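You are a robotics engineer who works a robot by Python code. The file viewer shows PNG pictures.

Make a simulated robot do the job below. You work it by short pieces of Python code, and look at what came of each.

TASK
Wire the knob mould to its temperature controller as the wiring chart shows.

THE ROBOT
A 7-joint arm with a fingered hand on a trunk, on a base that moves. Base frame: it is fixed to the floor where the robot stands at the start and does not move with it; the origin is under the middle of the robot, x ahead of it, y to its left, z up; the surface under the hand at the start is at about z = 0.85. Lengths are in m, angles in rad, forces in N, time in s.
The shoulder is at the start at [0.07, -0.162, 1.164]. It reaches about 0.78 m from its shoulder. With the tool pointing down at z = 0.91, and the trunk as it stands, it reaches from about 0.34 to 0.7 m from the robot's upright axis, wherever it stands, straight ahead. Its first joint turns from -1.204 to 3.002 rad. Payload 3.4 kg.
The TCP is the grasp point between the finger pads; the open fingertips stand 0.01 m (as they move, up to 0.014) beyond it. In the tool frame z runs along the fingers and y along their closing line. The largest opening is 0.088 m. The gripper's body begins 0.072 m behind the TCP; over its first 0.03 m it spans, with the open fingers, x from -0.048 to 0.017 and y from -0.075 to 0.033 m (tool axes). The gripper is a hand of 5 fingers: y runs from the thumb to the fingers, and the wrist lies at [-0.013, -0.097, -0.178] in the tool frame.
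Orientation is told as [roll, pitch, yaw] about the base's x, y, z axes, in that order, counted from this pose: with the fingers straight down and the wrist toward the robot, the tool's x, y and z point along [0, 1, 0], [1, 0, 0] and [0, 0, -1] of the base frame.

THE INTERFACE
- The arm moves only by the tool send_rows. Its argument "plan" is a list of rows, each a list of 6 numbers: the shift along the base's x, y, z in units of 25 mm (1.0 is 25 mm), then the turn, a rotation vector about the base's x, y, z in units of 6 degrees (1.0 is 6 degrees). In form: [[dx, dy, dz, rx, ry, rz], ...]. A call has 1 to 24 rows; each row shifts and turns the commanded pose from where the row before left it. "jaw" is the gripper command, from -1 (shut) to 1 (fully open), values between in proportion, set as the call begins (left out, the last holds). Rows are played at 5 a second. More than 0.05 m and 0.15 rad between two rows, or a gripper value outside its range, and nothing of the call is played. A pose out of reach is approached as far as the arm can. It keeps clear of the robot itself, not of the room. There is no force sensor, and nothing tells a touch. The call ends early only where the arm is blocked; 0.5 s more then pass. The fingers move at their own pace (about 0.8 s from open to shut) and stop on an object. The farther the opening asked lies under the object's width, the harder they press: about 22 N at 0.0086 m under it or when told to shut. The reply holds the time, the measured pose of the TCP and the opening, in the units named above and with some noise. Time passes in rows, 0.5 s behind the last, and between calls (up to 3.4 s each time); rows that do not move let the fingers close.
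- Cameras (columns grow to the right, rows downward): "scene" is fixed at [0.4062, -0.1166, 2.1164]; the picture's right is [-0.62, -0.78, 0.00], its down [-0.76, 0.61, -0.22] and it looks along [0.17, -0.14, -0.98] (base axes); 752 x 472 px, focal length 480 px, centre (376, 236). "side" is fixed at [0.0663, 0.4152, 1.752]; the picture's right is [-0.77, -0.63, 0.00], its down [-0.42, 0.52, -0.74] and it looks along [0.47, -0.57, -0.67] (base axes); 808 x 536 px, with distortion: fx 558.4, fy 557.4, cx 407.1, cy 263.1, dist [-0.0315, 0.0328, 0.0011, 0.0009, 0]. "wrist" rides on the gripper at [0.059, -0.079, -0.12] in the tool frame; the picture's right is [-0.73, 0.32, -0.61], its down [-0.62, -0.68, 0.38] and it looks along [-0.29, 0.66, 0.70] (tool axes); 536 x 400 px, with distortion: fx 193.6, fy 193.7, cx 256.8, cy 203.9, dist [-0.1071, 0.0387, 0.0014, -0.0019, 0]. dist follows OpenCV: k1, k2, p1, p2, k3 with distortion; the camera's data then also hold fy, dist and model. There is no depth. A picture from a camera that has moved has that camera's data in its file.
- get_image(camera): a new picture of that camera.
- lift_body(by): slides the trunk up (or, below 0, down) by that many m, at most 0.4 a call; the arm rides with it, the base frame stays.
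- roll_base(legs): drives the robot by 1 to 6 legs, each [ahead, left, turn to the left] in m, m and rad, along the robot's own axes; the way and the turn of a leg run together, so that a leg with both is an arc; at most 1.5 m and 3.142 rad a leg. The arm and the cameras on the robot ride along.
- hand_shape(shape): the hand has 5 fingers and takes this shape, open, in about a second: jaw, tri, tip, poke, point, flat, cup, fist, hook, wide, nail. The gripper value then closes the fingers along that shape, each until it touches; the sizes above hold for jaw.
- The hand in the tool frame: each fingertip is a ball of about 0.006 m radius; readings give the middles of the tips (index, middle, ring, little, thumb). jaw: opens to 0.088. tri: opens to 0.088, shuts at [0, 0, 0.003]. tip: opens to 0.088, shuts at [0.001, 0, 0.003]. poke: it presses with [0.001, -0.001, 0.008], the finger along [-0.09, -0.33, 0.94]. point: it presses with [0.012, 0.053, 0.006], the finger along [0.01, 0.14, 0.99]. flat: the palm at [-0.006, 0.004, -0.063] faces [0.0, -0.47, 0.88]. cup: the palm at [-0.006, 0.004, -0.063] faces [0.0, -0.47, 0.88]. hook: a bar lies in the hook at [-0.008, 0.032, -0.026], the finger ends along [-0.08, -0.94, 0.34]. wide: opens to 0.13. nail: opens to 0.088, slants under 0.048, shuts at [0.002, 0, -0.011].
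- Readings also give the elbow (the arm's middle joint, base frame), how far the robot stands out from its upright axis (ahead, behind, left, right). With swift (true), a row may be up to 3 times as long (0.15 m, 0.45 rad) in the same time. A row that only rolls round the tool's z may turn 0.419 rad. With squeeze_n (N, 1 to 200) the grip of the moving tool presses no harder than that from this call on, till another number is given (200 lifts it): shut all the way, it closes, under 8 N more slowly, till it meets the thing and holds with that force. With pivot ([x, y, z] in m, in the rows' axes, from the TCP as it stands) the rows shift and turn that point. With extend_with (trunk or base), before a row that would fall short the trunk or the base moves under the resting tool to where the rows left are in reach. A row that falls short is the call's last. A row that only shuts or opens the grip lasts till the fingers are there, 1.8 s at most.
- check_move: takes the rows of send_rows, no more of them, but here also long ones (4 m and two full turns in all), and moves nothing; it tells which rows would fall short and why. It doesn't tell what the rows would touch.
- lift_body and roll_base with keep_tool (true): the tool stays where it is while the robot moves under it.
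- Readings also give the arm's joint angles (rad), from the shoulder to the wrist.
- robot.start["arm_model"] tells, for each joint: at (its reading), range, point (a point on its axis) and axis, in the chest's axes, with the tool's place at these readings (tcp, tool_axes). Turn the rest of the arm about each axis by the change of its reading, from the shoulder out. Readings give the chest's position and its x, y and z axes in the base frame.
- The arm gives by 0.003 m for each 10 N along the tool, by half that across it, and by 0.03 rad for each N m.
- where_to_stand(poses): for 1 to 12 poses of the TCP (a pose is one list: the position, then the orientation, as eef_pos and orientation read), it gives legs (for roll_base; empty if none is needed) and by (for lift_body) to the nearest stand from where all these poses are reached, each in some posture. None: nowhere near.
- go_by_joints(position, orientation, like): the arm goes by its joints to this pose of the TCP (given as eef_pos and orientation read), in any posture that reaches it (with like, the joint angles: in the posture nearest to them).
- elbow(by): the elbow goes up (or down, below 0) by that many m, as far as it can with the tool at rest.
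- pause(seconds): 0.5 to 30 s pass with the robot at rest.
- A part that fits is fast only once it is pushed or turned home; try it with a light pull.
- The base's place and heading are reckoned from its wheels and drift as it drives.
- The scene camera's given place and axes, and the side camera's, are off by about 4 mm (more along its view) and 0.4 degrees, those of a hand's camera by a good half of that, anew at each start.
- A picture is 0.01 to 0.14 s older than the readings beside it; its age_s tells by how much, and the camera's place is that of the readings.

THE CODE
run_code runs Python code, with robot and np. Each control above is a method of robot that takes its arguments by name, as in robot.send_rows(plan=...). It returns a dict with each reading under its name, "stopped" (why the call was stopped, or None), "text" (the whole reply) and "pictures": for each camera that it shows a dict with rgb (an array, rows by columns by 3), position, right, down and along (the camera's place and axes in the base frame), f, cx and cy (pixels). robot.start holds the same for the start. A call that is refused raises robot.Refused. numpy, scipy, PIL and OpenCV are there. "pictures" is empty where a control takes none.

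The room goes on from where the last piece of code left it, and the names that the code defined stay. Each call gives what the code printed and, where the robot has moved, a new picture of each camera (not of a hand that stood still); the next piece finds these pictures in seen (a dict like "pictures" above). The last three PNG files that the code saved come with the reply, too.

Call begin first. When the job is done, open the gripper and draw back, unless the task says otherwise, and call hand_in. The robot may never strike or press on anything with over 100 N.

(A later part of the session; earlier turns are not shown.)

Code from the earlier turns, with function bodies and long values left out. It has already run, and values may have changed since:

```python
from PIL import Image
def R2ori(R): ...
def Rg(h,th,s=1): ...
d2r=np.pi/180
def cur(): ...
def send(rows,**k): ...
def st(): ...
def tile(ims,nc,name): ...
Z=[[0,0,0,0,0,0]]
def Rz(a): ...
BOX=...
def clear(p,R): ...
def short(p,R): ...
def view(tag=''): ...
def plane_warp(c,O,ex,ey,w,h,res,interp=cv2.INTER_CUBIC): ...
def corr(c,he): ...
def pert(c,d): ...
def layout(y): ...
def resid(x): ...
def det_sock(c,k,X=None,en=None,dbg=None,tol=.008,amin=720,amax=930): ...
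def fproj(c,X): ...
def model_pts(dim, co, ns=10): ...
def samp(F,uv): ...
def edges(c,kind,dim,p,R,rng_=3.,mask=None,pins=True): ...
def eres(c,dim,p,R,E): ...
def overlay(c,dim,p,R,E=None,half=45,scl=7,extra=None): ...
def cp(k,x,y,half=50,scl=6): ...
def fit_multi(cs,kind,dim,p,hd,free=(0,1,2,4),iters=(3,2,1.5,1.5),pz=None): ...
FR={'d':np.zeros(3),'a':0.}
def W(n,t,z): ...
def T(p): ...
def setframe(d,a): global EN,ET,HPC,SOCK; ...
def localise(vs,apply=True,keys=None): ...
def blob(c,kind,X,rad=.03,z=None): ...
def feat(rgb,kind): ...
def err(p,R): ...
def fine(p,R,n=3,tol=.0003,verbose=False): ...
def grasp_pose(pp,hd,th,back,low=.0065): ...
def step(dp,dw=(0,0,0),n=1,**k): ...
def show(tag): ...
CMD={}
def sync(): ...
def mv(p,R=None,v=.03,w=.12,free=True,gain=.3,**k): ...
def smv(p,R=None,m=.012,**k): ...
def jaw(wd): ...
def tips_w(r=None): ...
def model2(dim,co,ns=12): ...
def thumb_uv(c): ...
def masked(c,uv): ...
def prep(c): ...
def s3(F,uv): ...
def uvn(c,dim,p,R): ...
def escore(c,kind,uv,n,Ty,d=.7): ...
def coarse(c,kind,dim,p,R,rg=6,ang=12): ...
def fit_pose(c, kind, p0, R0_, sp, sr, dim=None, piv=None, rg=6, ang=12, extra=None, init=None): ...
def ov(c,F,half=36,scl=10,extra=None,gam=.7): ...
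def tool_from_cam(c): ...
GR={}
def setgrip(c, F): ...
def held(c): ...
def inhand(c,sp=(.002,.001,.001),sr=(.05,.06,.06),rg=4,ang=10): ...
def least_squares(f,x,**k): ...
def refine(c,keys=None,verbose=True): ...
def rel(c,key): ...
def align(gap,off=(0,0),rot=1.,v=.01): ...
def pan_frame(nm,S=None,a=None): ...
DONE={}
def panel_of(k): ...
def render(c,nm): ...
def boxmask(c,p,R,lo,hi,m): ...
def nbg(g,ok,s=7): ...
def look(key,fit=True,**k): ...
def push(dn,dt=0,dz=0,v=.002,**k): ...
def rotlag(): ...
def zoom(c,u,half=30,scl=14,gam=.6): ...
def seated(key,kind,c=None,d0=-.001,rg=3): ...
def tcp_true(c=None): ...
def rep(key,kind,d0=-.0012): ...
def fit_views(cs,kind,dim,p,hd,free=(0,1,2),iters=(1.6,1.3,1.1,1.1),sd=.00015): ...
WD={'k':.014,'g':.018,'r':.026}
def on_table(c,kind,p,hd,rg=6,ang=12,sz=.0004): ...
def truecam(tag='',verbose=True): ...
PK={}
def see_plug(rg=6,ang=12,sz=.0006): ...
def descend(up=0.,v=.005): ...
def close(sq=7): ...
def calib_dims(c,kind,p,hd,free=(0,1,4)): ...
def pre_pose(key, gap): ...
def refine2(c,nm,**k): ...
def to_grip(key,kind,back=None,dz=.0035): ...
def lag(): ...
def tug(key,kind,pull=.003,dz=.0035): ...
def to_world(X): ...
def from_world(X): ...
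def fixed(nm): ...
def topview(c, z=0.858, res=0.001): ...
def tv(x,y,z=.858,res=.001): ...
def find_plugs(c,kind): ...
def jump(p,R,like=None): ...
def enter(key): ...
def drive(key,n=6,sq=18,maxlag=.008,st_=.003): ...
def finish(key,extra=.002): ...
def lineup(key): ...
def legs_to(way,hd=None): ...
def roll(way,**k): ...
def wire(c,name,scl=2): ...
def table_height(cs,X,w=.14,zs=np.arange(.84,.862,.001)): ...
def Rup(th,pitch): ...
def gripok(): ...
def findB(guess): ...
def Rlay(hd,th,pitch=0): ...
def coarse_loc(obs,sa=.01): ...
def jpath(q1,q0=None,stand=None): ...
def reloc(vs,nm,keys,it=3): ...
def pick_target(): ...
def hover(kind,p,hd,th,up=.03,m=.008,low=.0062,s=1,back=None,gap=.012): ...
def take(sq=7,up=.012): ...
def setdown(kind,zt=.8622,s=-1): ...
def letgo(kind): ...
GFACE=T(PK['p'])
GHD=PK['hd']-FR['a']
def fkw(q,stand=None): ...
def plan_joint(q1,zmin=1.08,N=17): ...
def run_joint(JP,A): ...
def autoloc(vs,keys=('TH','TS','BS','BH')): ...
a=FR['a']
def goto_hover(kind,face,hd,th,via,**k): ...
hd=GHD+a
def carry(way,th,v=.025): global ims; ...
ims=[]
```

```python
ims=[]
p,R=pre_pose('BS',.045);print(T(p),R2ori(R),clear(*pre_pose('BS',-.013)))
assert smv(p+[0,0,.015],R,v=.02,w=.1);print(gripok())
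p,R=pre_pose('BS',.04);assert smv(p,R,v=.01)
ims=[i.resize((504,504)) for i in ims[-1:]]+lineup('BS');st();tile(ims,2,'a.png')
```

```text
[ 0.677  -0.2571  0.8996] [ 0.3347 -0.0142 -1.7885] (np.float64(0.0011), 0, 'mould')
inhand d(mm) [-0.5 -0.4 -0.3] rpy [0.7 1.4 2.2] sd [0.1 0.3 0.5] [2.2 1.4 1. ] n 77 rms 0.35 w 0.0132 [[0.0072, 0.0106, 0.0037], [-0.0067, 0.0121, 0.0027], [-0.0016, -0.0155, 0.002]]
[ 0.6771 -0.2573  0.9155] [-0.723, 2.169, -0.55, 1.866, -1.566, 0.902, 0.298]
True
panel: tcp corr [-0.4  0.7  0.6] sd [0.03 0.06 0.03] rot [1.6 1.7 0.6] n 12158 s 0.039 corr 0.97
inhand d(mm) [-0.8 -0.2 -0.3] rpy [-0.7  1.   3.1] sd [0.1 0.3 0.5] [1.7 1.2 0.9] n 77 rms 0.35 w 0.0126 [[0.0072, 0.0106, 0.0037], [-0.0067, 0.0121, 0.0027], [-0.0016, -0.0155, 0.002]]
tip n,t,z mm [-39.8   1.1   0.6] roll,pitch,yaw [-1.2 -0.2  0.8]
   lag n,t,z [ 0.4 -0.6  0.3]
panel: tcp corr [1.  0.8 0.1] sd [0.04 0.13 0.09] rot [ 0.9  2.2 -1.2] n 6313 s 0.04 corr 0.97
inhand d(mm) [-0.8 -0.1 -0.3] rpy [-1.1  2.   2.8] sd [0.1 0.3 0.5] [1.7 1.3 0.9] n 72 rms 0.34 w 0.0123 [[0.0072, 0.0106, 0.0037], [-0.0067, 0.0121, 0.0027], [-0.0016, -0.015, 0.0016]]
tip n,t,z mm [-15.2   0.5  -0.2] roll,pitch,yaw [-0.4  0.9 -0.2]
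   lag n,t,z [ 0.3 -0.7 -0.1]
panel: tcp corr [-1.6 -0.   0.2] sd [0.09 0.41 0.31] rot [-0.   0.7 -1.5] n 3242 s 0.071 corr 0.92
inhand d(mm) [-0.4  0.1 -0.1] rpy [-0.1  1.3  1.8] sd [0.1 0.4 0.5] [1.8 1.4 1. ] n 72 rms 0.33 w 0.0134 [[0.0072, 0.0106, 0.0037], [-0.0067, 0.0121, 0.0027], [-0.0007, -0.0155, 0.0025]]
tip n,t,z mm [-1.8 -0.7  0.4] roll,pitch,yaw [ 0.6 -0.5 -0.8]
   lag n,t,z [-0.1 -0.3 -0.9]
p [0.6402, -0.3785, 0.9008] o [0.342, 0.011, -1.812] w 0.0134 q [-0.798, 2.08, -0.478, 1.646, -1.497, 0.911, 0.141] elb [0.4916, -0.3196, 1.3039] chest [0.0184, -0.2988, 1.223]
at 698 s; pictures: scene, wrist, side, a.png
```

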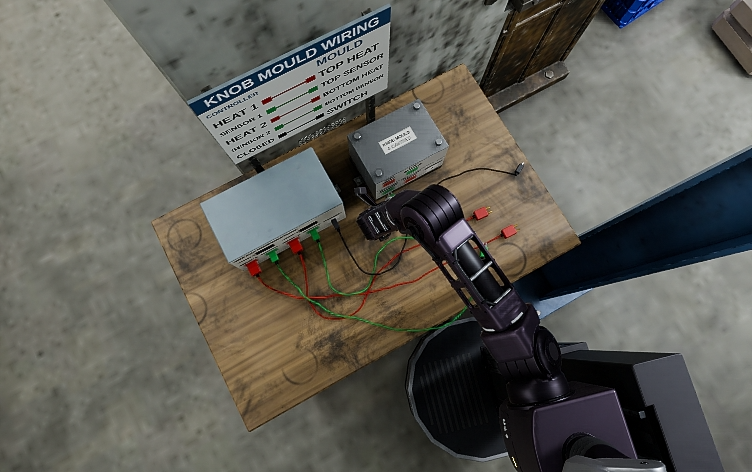

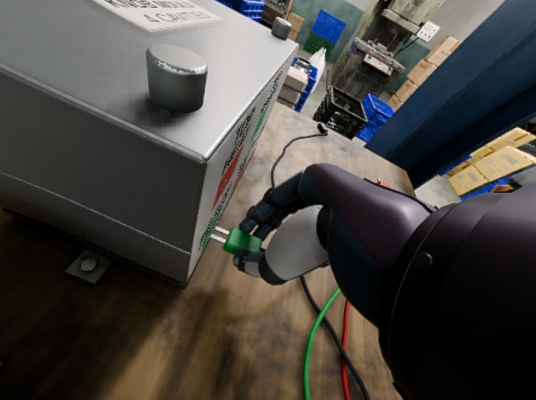

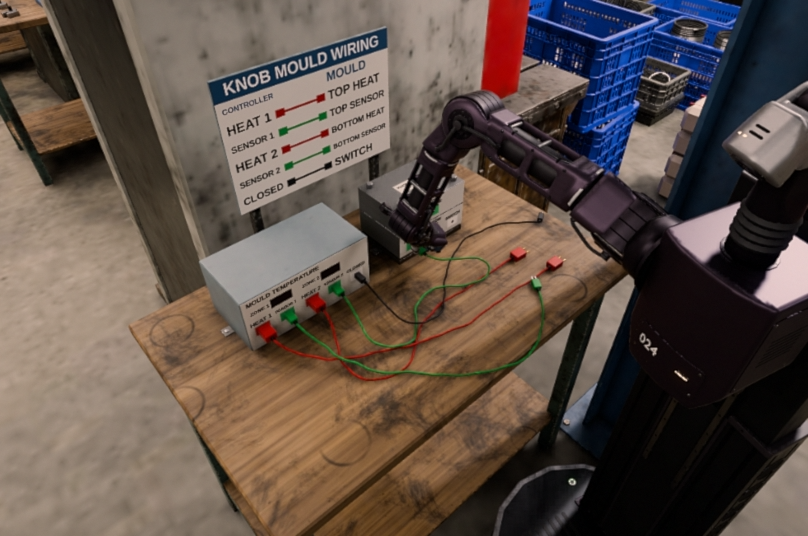

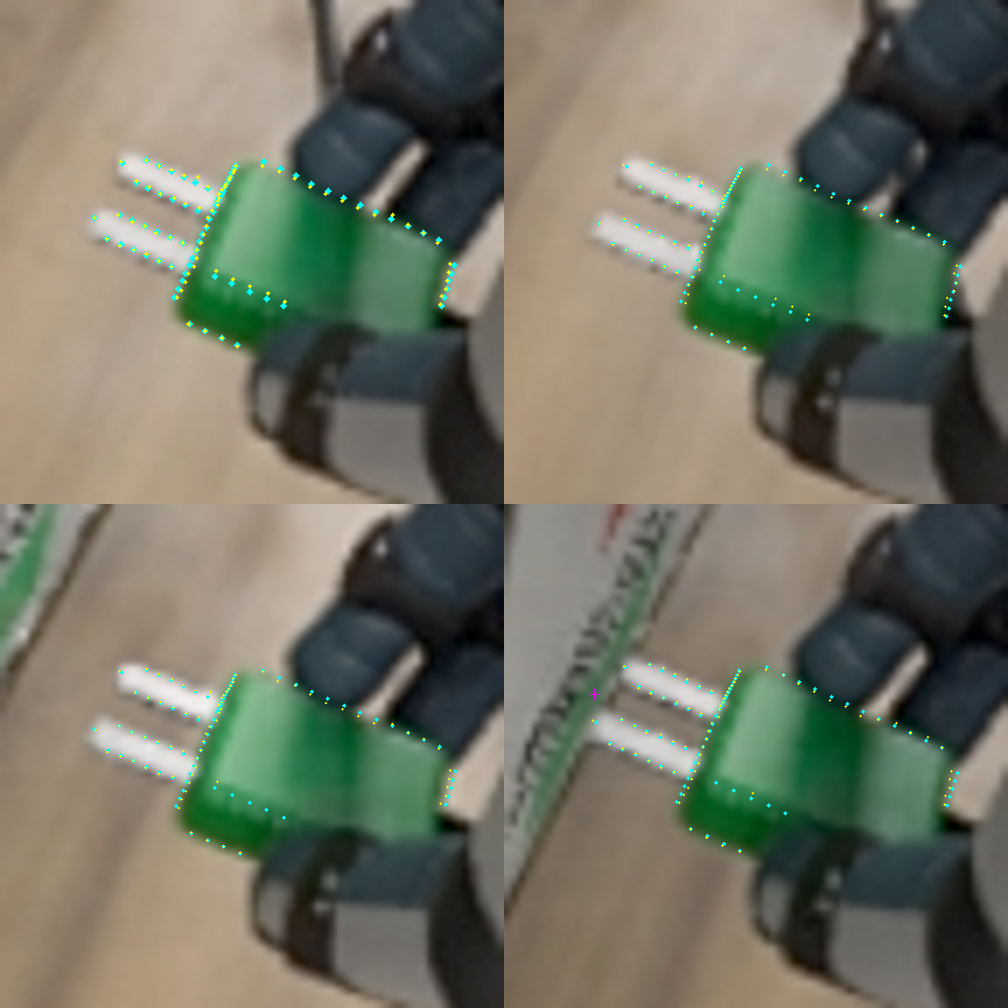

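```python
ims=[enter('BS')]+drive('BS',6);st();tile(ims,3,'a.png')
```

```text
panel: tcp corr [-1.5  0.3 -0.1] sd [0.1  0.58 0.43] rot [ 0.2  0.9 -2. ] n 1999 s 0.072 corr 0.89
inhand d(mm) [-0.8 -0.2 -0.2] rpy [0.2 1.6 2.8] sd [0.2 0.4 0.5] [2.  1.7 1.2] n 72 rms 0.41 w 0.0135 [[0.0072, 0.0106, 0.0037], [-0.0067, 0.0121, 0.0027], [-0.0007, -0.0155, 0.0025]]
tip n,t,z mm [ 1.3 -1.4 -0.6] roll,pitch,yaw [ 0.9 -0.2  0.2]
   lag n,t,z [ 0.2  1.4 -0.1]
panel: tcp corr [-1.4  1.2 -1.1] sd [0.11 0.65 0.51] rot [ 0.5  0.8 -0.6] n 1172 s 0.06 corr 0.9
inhand d(mm) [-1.6 -0.2 -0.3] rpy [0.1 1.2 3.6] sd [0.1 0.3 0.5] [1.9 1.5 1. ] n 73 rms 0.37 w 0.0114 [[0.0068, 0.0102, 0.0022], [-0.0078, 0.0108, 0.0024], [-0.0023, -0.0134, 0.0021]]
tip n,t,z mm [ 2.6 -0.2  0.4] roll,pitch,yaw [ 0.8 -0.5  1.1]
   lag n,t,z [ 0.7 -0.1 -0.1]
camera over the box
inhand d(mm) [-1.6 -0.3 -0.2] rpy [0.3 1.5 3.7] sd [0.1 0.4 0.5] [2.1 1.6 1.2] n 68 rms 0.42 w 0.0111 [[0.0068, 0.0102, 0.0022], [-0.008, 0.012, 0.0029], [-0.0023, -0.0134, 0.0021]]
tip n,t,z mm [ 6.  -1.   0.5] roll,pitch,yaw [ 1.  -0.3  1.1]
   lag n,t,z [ 2.1  0.1 -0.1]
camera over the box
inhand d(mm) [-1.6 -0.5 -0.3] rpy [-0.5  3.2  3.9] sd [0.2 0.4 0.5] [2.2 1.6 1.1] n 62 rms 0.39 w 0.0111 [[0.0079, 0.0108, 0.0032], [-0.0085, 0.0109, 0.0034], [-0.0023, -0.0134, 0.0021]]
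tip n,t,z mm [ 7.8 -1.5 -1.2] roll,pitch,yaw [0.2 1.6 1.3]
   lag n,t,z [2.8 1.6 0.3]
camera over the box
inhand d(mm) [-2.3 -0.6 -0.1] rpy [0.6 0.2 4.4] sd [0.1 0.4 0.5] [2.3 1.8 1.3] n 52 rms 0.4 w 0.0113 [[0.0079, 0.0108, 0.0032], [-0.0077, 0.0114, 0.0032], [-0.0023, -0.0134, 0.0021]]
tip n,t,z mm [8.4 0.5 0.5] roll,pitch,yaw [ 1.3 -1.4  1.7]
   lag n,t,z [ 4.4  1.4 -1.3]
camera over the box
inhand d(mm) [-6.3  0.4 -0. ] rpy [ 0.2  1.3 -1.9] sd [0.3 0.5 0.6] [2.6 3.8 2.1] n 32 rms 0.37 w 0.0109 [[0.0079, 0.0108, 0.0032], [-0.0079, 0.0116, 0.0031], [-0.0009, -0.0146, 0.002]]
tip n,t,z mm [ 7.3 -2.7  0.3] roll,pitch,yaw [ 1.  -0.2 -4.6]
   lag n,t,z [ 4.   1.3 -0.1]
p [0.6551, -0.3809, 0.8998] o [0.337, 0.012, -1.814] w 0.0109 q [-0.824, 2.046, -0.436, 1.553, -1.466, 0.939, 0.054] elb [0.4934, -0.3273, 1.2945] chest [0.0168, -0.298, 1.2241]
at 706 s; pictures: scene, wrist, side, a.png
```

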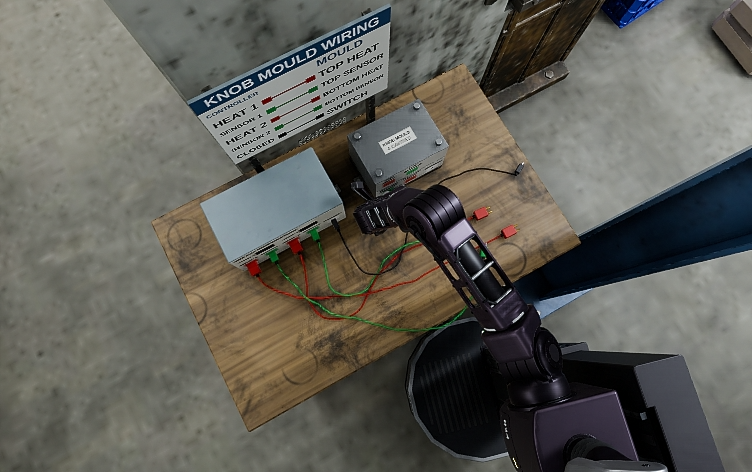

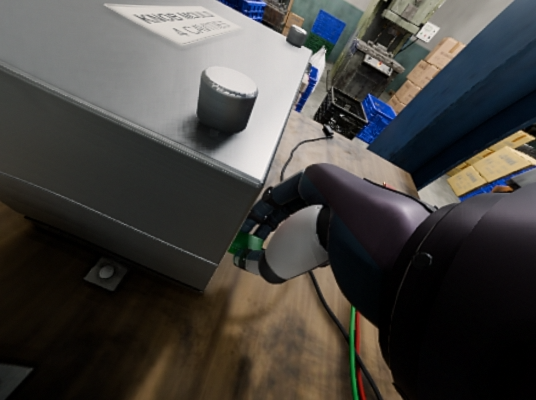

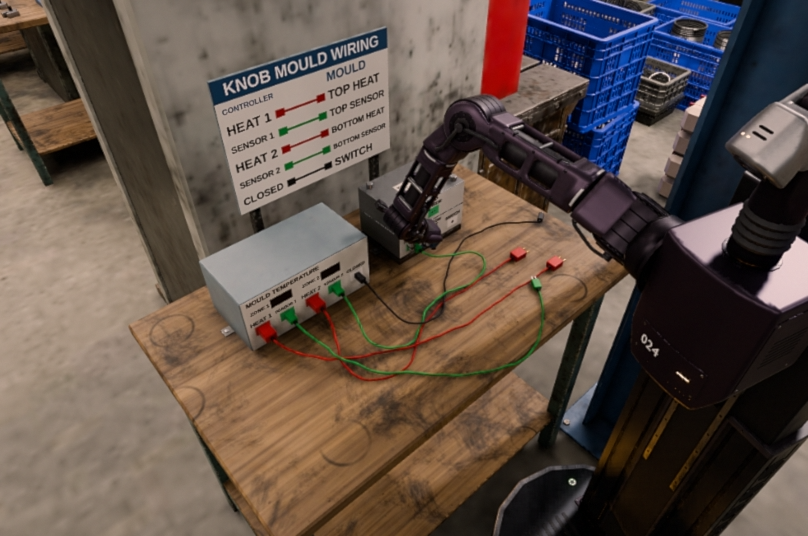

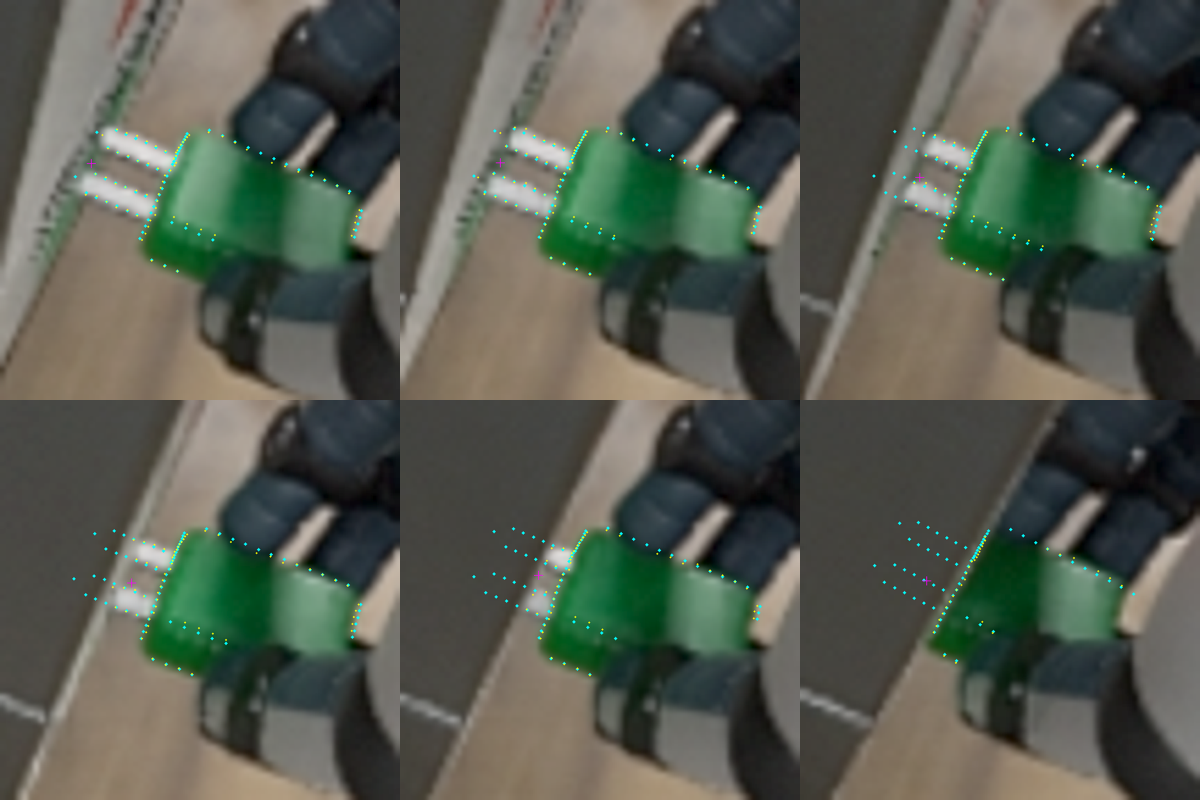

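```python
ims=[finish('BS',extra=.002)];push(-.012,0,.006,v=.006);ims.append(rep('BS','g',-.0005));tile(ims,2,'a.png')
```

```text
pressed lag [ 5.8  1.3 -0.1]
pull lag [1.1 0.8 0.1] [-0.9  0.1  0.2]
panel: tcp corr [-1.3  0.7 -0.7] sd [0.1  0.48 0.34] rot [ 0.4  0.8 -1.3] n 2839 s 0.076 corr 0.91
BS face n,t,z [ 0.4 -0.3  0.2] rpy [-2.  -2.1 -0.7] n 78 rms 0.27
   lag [ 1.3 -0.7  1.3] tcp [-31.5  -0.1   3.5] w 0.0273
panel: tcp corr [-2.   1.1  1. ] sd [0.05 0.17 0.12] rot [ 0.6  1.1 -1.6] n 5686 s 0.047 corr 0.95
BS face n,t,z [0.3 0.2 0.6] rpy [-0.3 -1.3 -0.9] n 64 rms 0.39
   lag [ 1.2 -0.3  1.9] tcp [-44.1  -0.1  10.6] w 0.0273
at 713 s; pictures: scene, wrist, side, a.png
```

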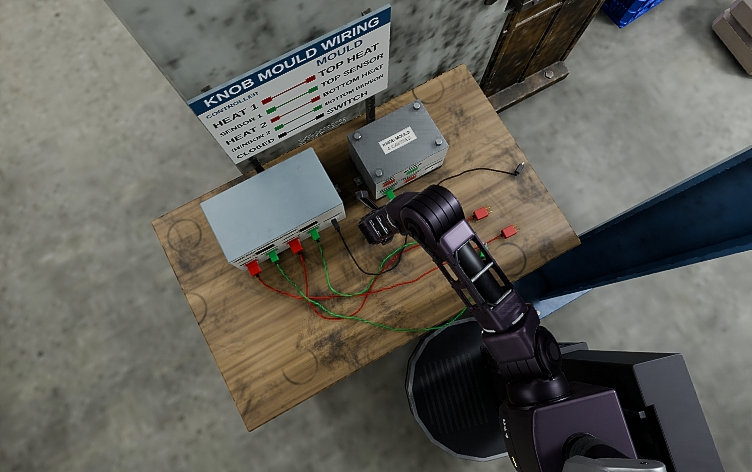

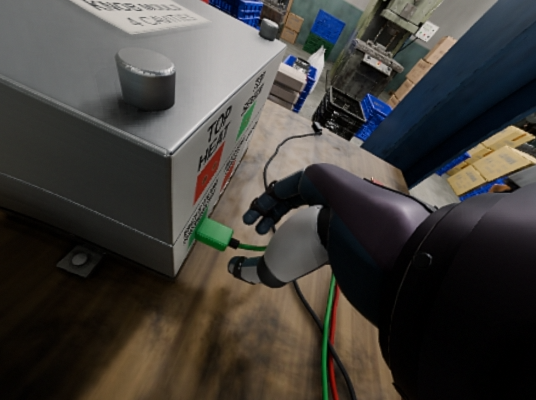

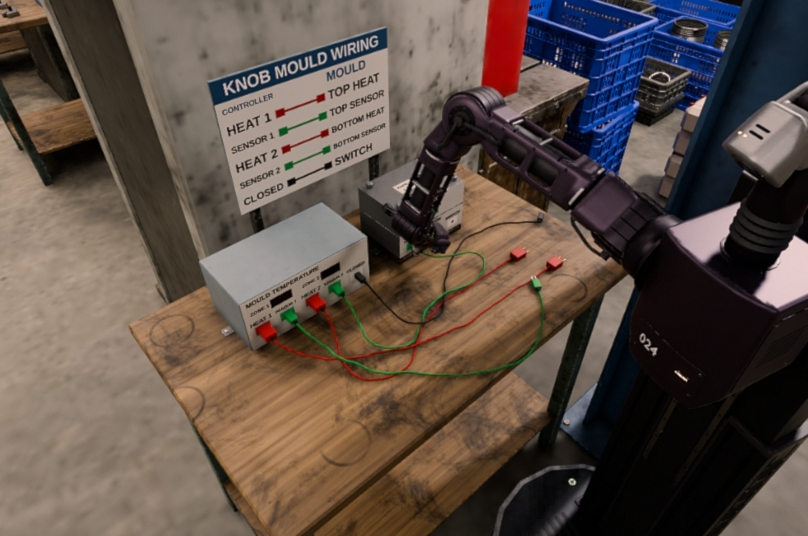

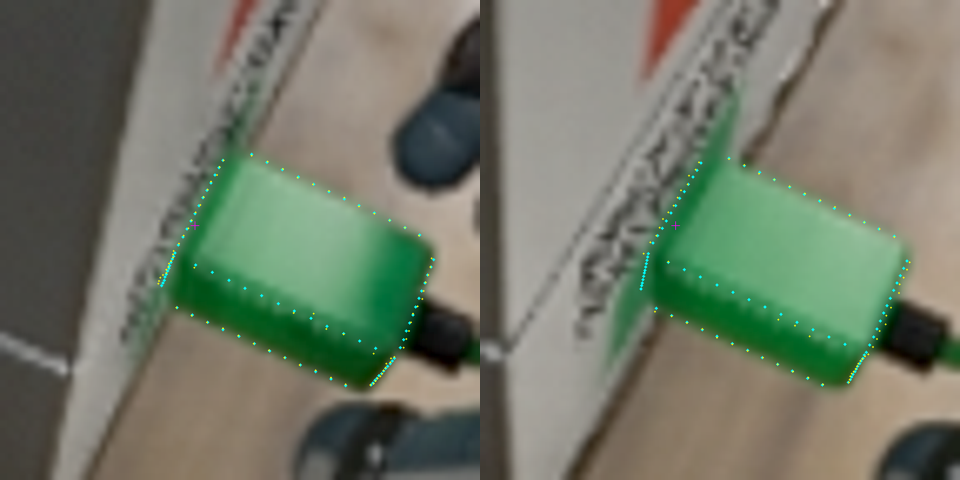

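```python
DONE['BS']='g';push(0,0,.045,v=.012);push(-.04,0,.02,v=.02);sync()
BOX['mould']=([.75,-.43,0],[.92,-.215,1.002]);BOX['boltL']=([.757,-.256,0],[.785,-.228,1.014]);BOX['boltR']=([.757,-.42,0],[.785,-.39,1.014])
cs=fixed('scene')
for px in[(654,262),(846,260)]:
    X=tv(*px);d=X-cs['position'];print('bolt',np.round(T(cs['position']+d*(1.008-cs['position'][2])/d[2]),3))
a=FR['a'];hd=-65*d2r+a;X=W(.645,-.61,.858)+Rz(hd)@[.0135,0,0]
print(goto_hover('k',X,hd,21*d2r,[(W(.62,-.42,.98),-35*d2r),(W(.635,-.58,.94),hd)],up=.035));st()
ims=[see_plug(rg=9,ang=20,sz=.0004)];tile(ims,2,'a.png');Image.fromarray(topview(fixed('side')).astype(np.uint8)).save('top2.png')
```

```text
bolt [ 0.773 -0.238  1.008]
bolt [ 0.775 -0.407  1.008]
True
p [0.5, -0.7077, 0.8976] o [0.367, 0.002, -2.718] w 0.0253 q [0.15, 1.785, -2.063, 1.278, -0.613, 0.717, -0.365] elb [0.4608, -0.4549, 1.264] chest [0.0186, -0.3003, 1.2244]
cam by reading plug [ 0.6497 -0.6256  0.8581] hd -75.1 rel [ 19.2  -1.5 -39.1] dh -9.4 dz 0.0 n 52 rms 0.48
at 721 s; pictures: scene, wrist, side, a.png, top2.png
```

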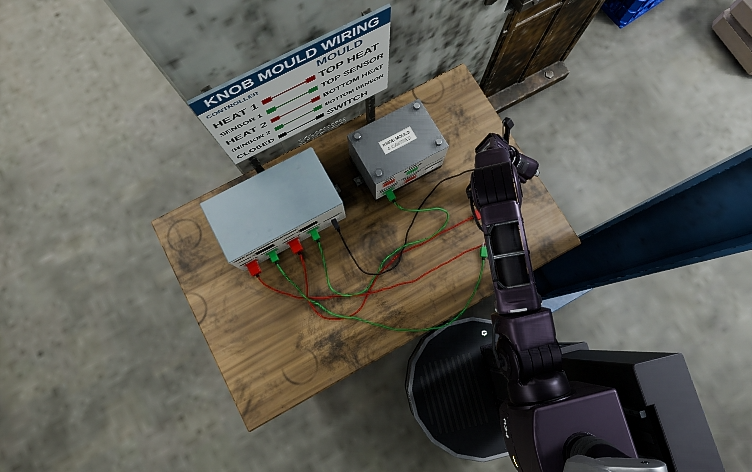

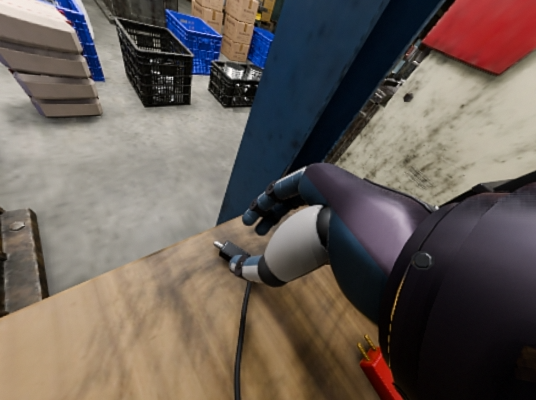

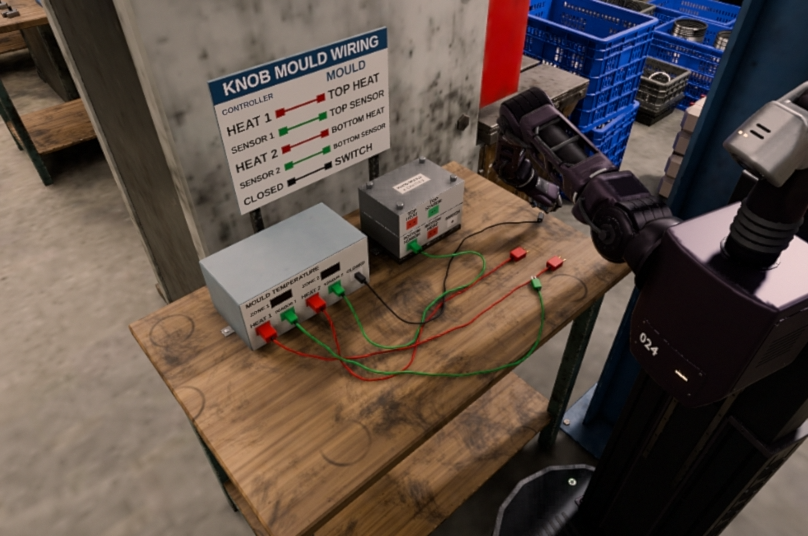

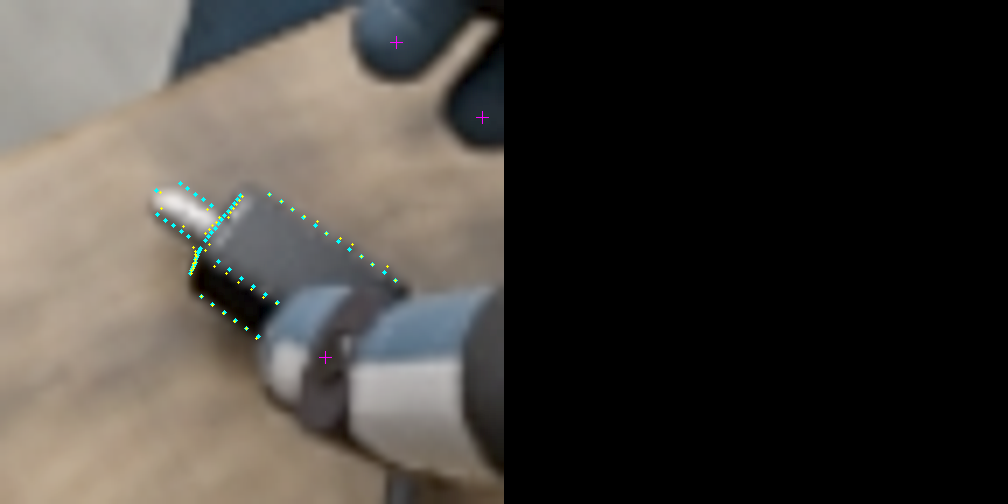

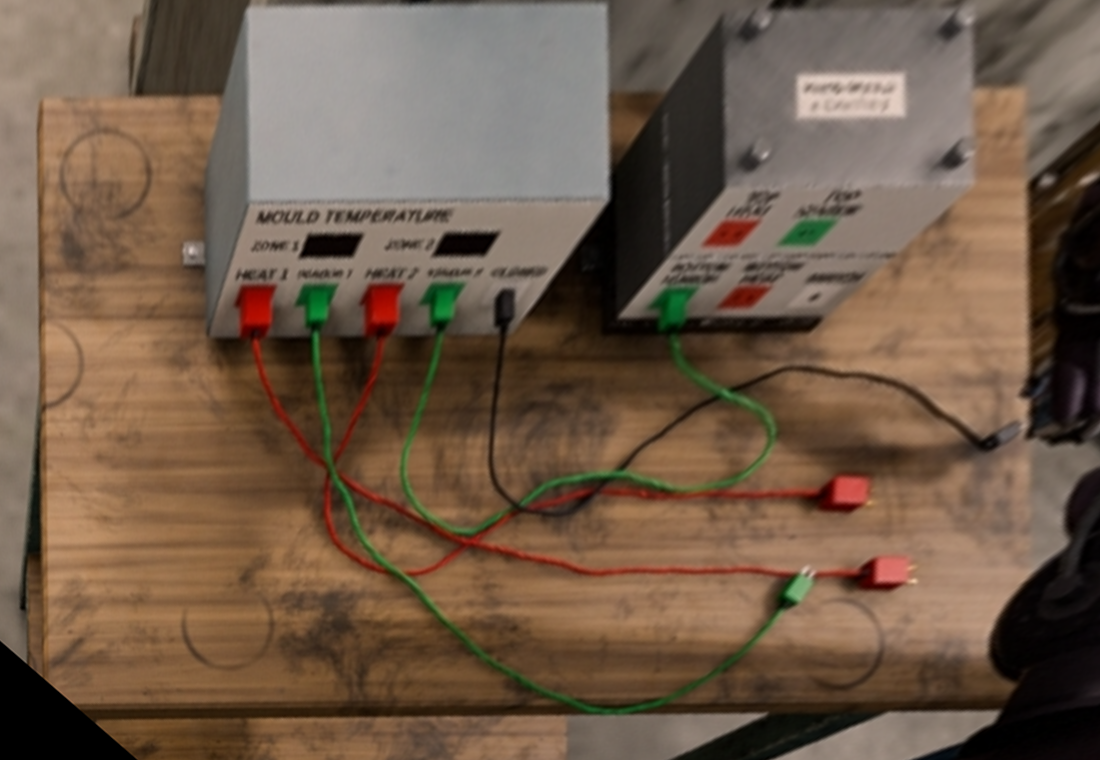

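```python
descend(.018,v=.008);ims=[see_plug(sz=.0003)];descend(.008);ims.append(see_plug(sz=.0003));tile(ims,2,'a.png')
```

```text
cam by reading plug [ 0.6493 -0.6243  0.8581] hd -72.7 rel [ 15.6   1.1 -24.4] dh 2.2 dz -0.0 n 54 rms 0.52
cam by reading plug [ 0.6497 -0.6242  0.8581] hd -75.7 rel [ 17.9   1.5 -13.4] dh -3.0 dz 0.0 n 58 rms 0.52
at 724 s; pictures: scene, wrist, side, a.png
```

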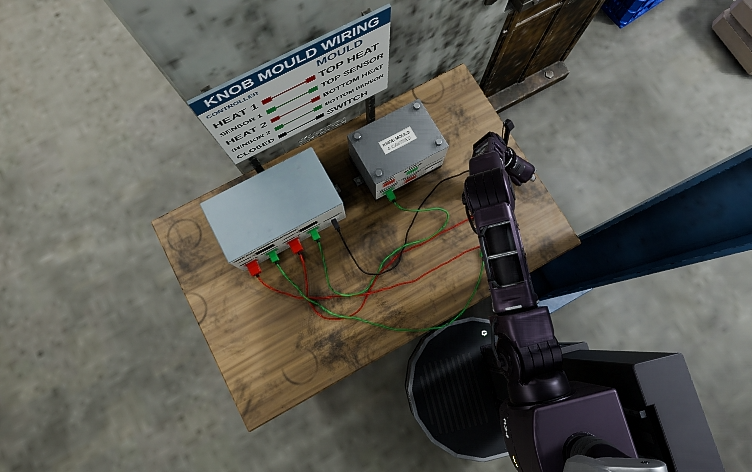

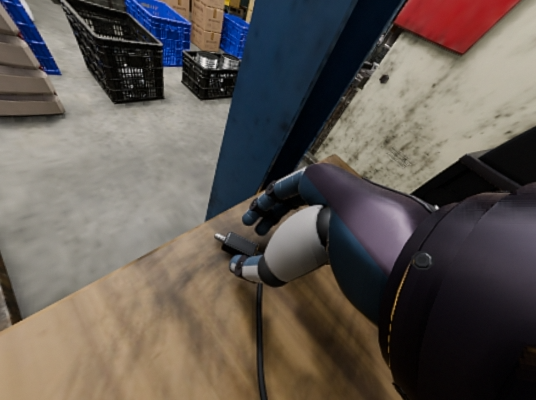

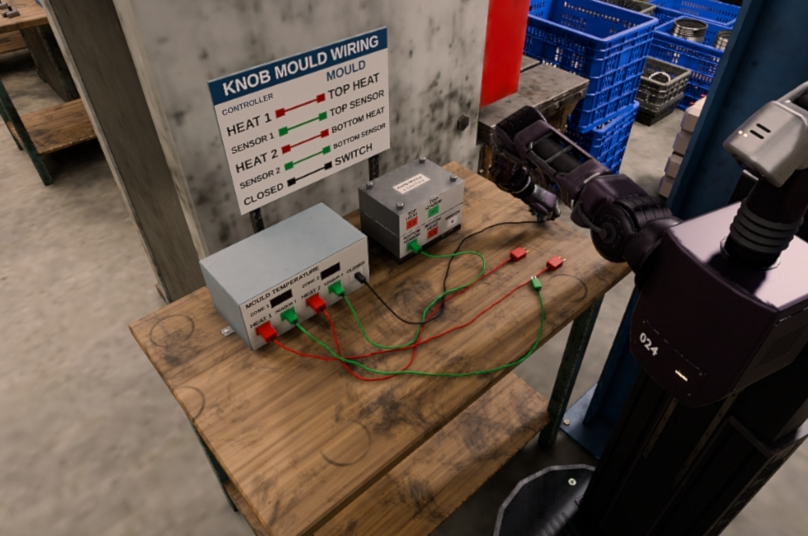

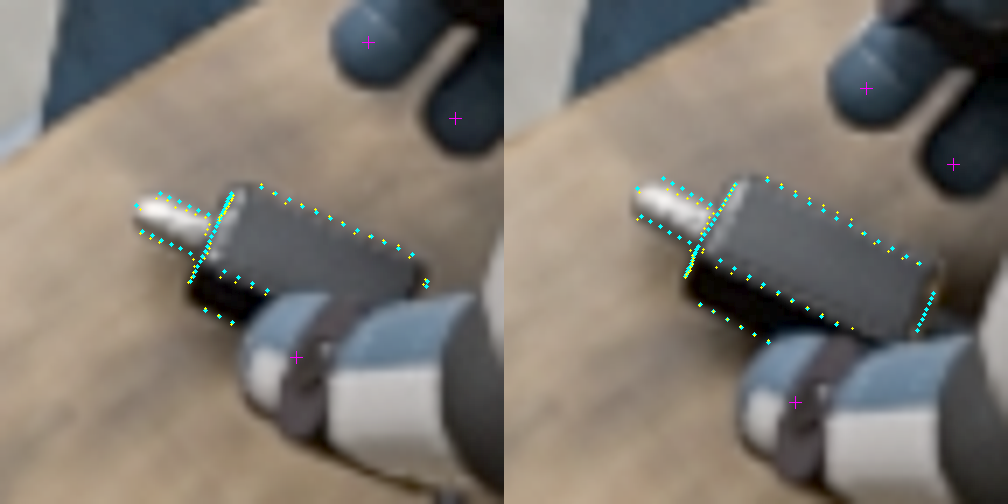

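```python
PK['hd']=-73.5*d2r;ims=take(sq=8);st();tile(ims,3,'a.png')
```

```text
cam by reading plug [ 0.6492 -0.6251  0.8583] hd -72.8 rel [19.   2.  -5.2] dh 0.5 dz 0.2 n 73 rms 0.48
cam by reading plug [ 0.6493 -0.6262  0.8581] hd -67.8 rel [20.1 -0.1 -5.4] dh 5.5 dz 0.0 n 54 rms 0.32
w 0.0093 [[0.0081, 0.0108, 0.0036], [-0.0083, 0.0116, 0.0034], [-0.0008, -0.0114, 0.0018]]
inhand d(mm) [-0.6 -0.1 -0.2] rpy [-0.4 -2.1  0.3] sd [0.1 0.3 0.5] [1.8 1.7 1.2] n 62 rms 0.42 w 0.0091 [[0.0081, 0.0108, 0.0036], [-0.0083, 0.0116, 0.0034], [-0.0008, -0.0114, 0.0018]]
p [0.4977, -0.7094, 0.8749] o [0.361, 0.0, -2.85] w 0.0091 q [0.183, 1.667, -2.171, 1.107, -0.384, 0.829, -0.429] elb [0.4641, -0.4574, 1.2291] chest [0.0187, -0.3004, 1.2243]
at 730 s; pictures: scene, wrist, side, a.png
```

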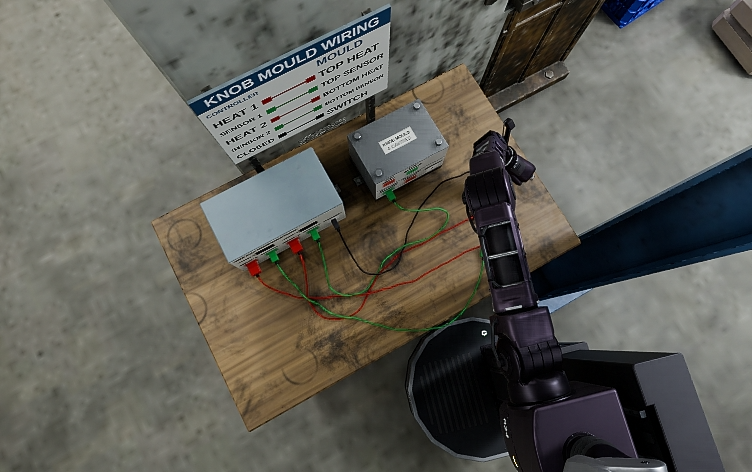

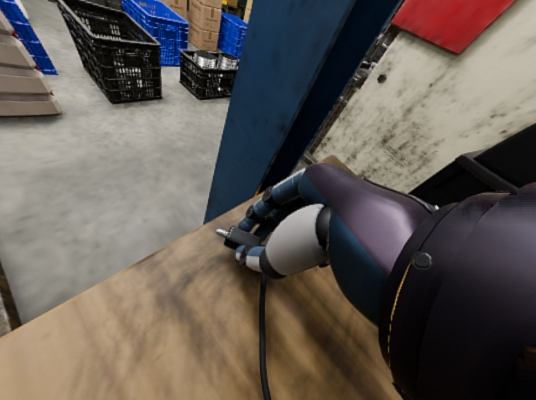

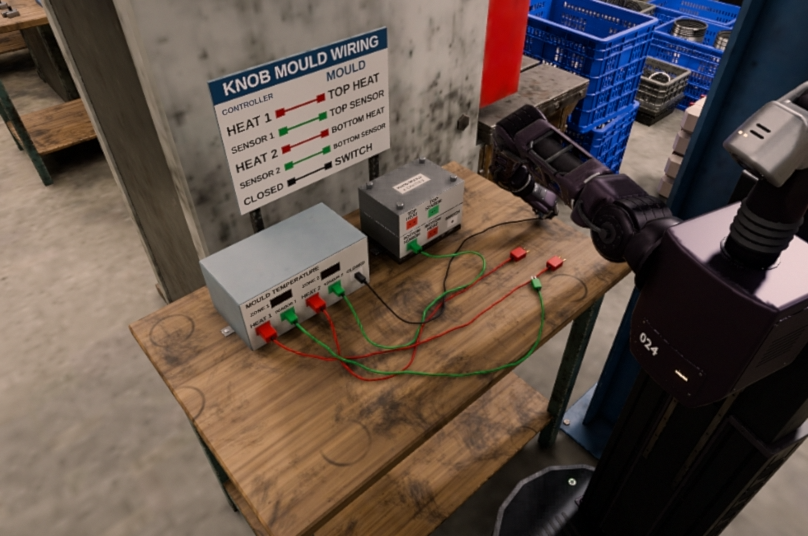

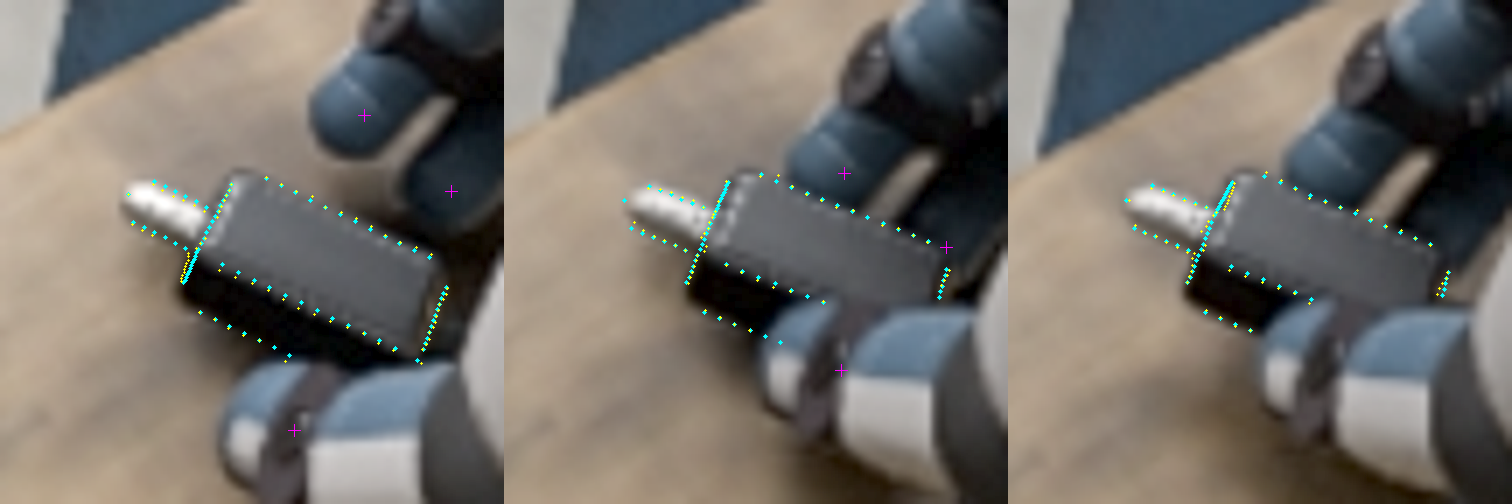

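```python
mv(CMD['p']-[0,0,.012],v=.004,free=False);send(Z*4,jaw=jaw(WD['k']+.010));GR['kind']=None
ims=[see_plug(sz=.0003)];PK['back']=.0168
descend(0,v=.002);ims.append(see_plug(sz=.0003));tile(ims,2,'a.png')
```

```text
cam by reading plug [ 0.6522 -0.6246  0.8579] hd -68.9 rel [19.2  3.2 -4.9] dh 4.4 dz -0.1 n 65 rms 0.44
cam by reading plug [ 0.6497 -0.6248  0.8579] hd -66.9 rel [16.2 -1.2 -5.8] dh 2.5 dz -0.2 n 71 rms 0.55
at 734 s; pictures: scene, wrist, side, a.png
```

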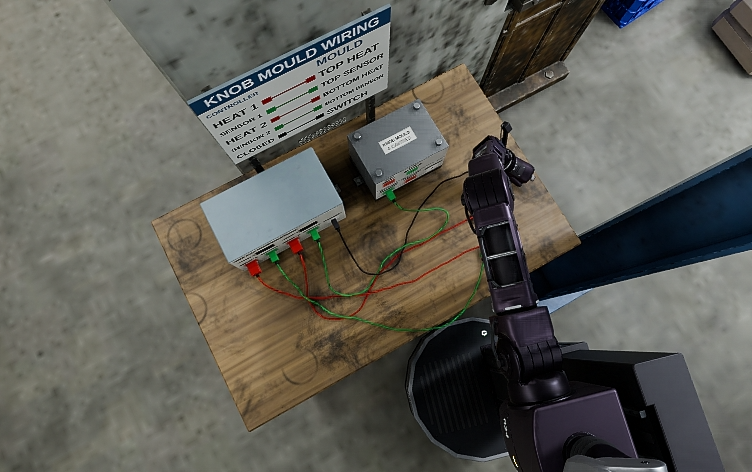

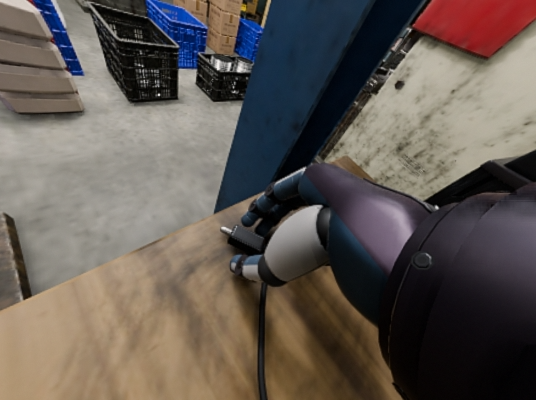

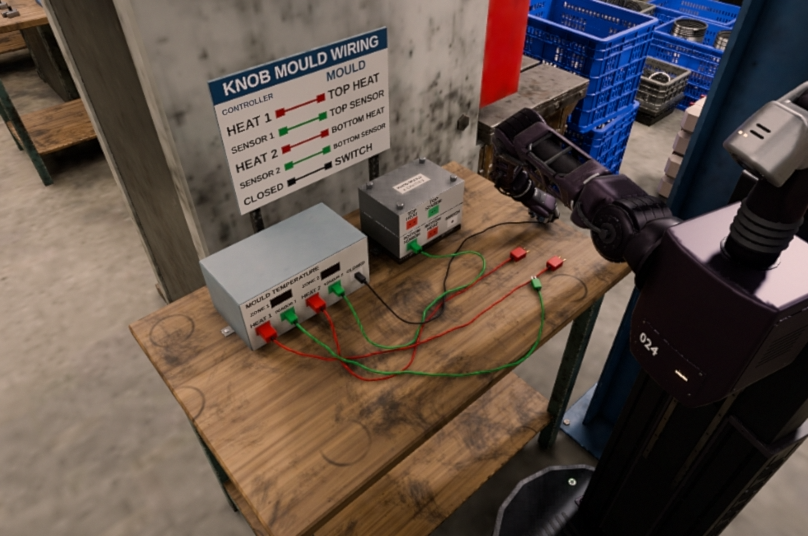

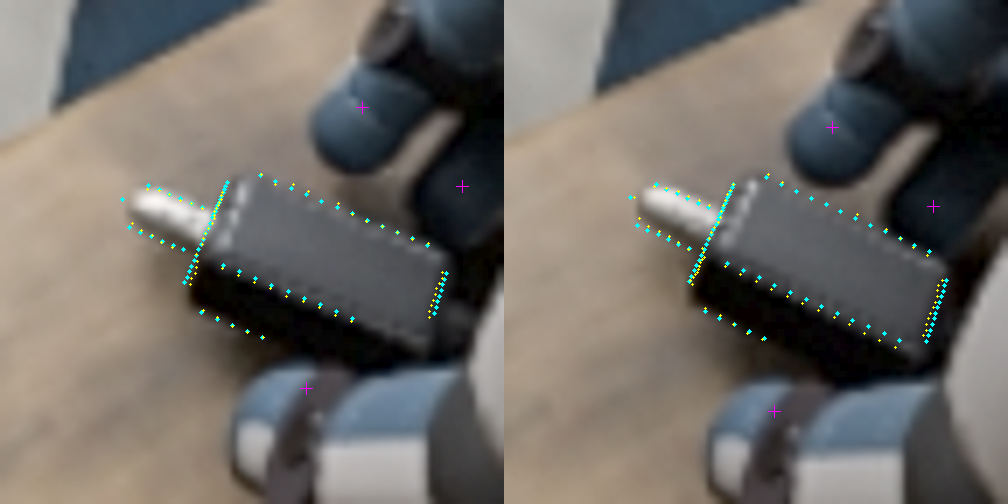

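```python
ims=[close(8).resize((360,360))];mv(CMD['p']+[0,0,.012],v=.004,free=False);print(gripok())
mv(CMD['p']+[0,0,.035],v=.012,free=False)
print(carry([((.625,-.55,.94),-48),((.625,-.47,.95),-22)],21,v=.02))
tile(ims,2,'a.png');Image.fromarray(topview(fixed('side')).astype(np.uint8)).save('top2.png')
```

```text
cam by reading plug [ 0.6534 -0.6226  0.8581] hd -62.4 rel [16.6  1.9 -5.5] dh 6.9 dz -0.0 n 47 rms 0.31
w 0.0113 [[0.0079, 0.01, 0.0029], [-0.0068, 0.0116, 0.0027], [0.0, -0.0121, 0.0015]]
inhand d(mm) [-0.2 -0.  -0. ] rpy [-1.1  3.5 -2.5] sd [0.1 0.3 0.5] [2.5 1.9 1.4] n 54 rms 0.37 w 0.0113 [[0.0079, 0.01, 0.0029], [-0.0068, 0.0116, 0.0027], [0.0, -0.0121, 0.0015]]
[ 0.643  -0.6096  0.8757] [0.176, 1.688, -2.142, 1.155, -0.466, 0.764, -0.414]
True
inhand d(mm) [-0.1 -0.  -0.1] rpy [-1.9  2.7 -2.4] sd [0.1 0.3 0.5] [2.3 1.7 1.3] n 57 rms 0.25 w 0.0114 [[0.0079, 0.01, 0.0029], [-0.0068, 0.0116, 0.0027], [0.0, -0.0121, 0.0015]]
[ 0.6247 -0.5503  0.9412] [-0.201, 2.039, -1.681, 1.765, -1.141, 0.478, -0.014]
inhand d(mm) [-0.1 -0.1 -0. ] rpy [-1.6  0.8 -2. ] sd [0.2 0.4 0.5] [2.9 2.  1.4] n 50 rms 0.44 w 0.0114 [[0.0079, 0.01, 0.0029], [-0.0068, 0.0116, 0.0027], [0.0, -0.0121, 0.0015]]
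[ 0.6249 -0.4701  0.9504] [-0.347, 2.178, -1.454, 2.103, -2.094, 0.48, 0.688]
True
at 743 s; pictures: scene, wrist, side, a.png, top2.png
```

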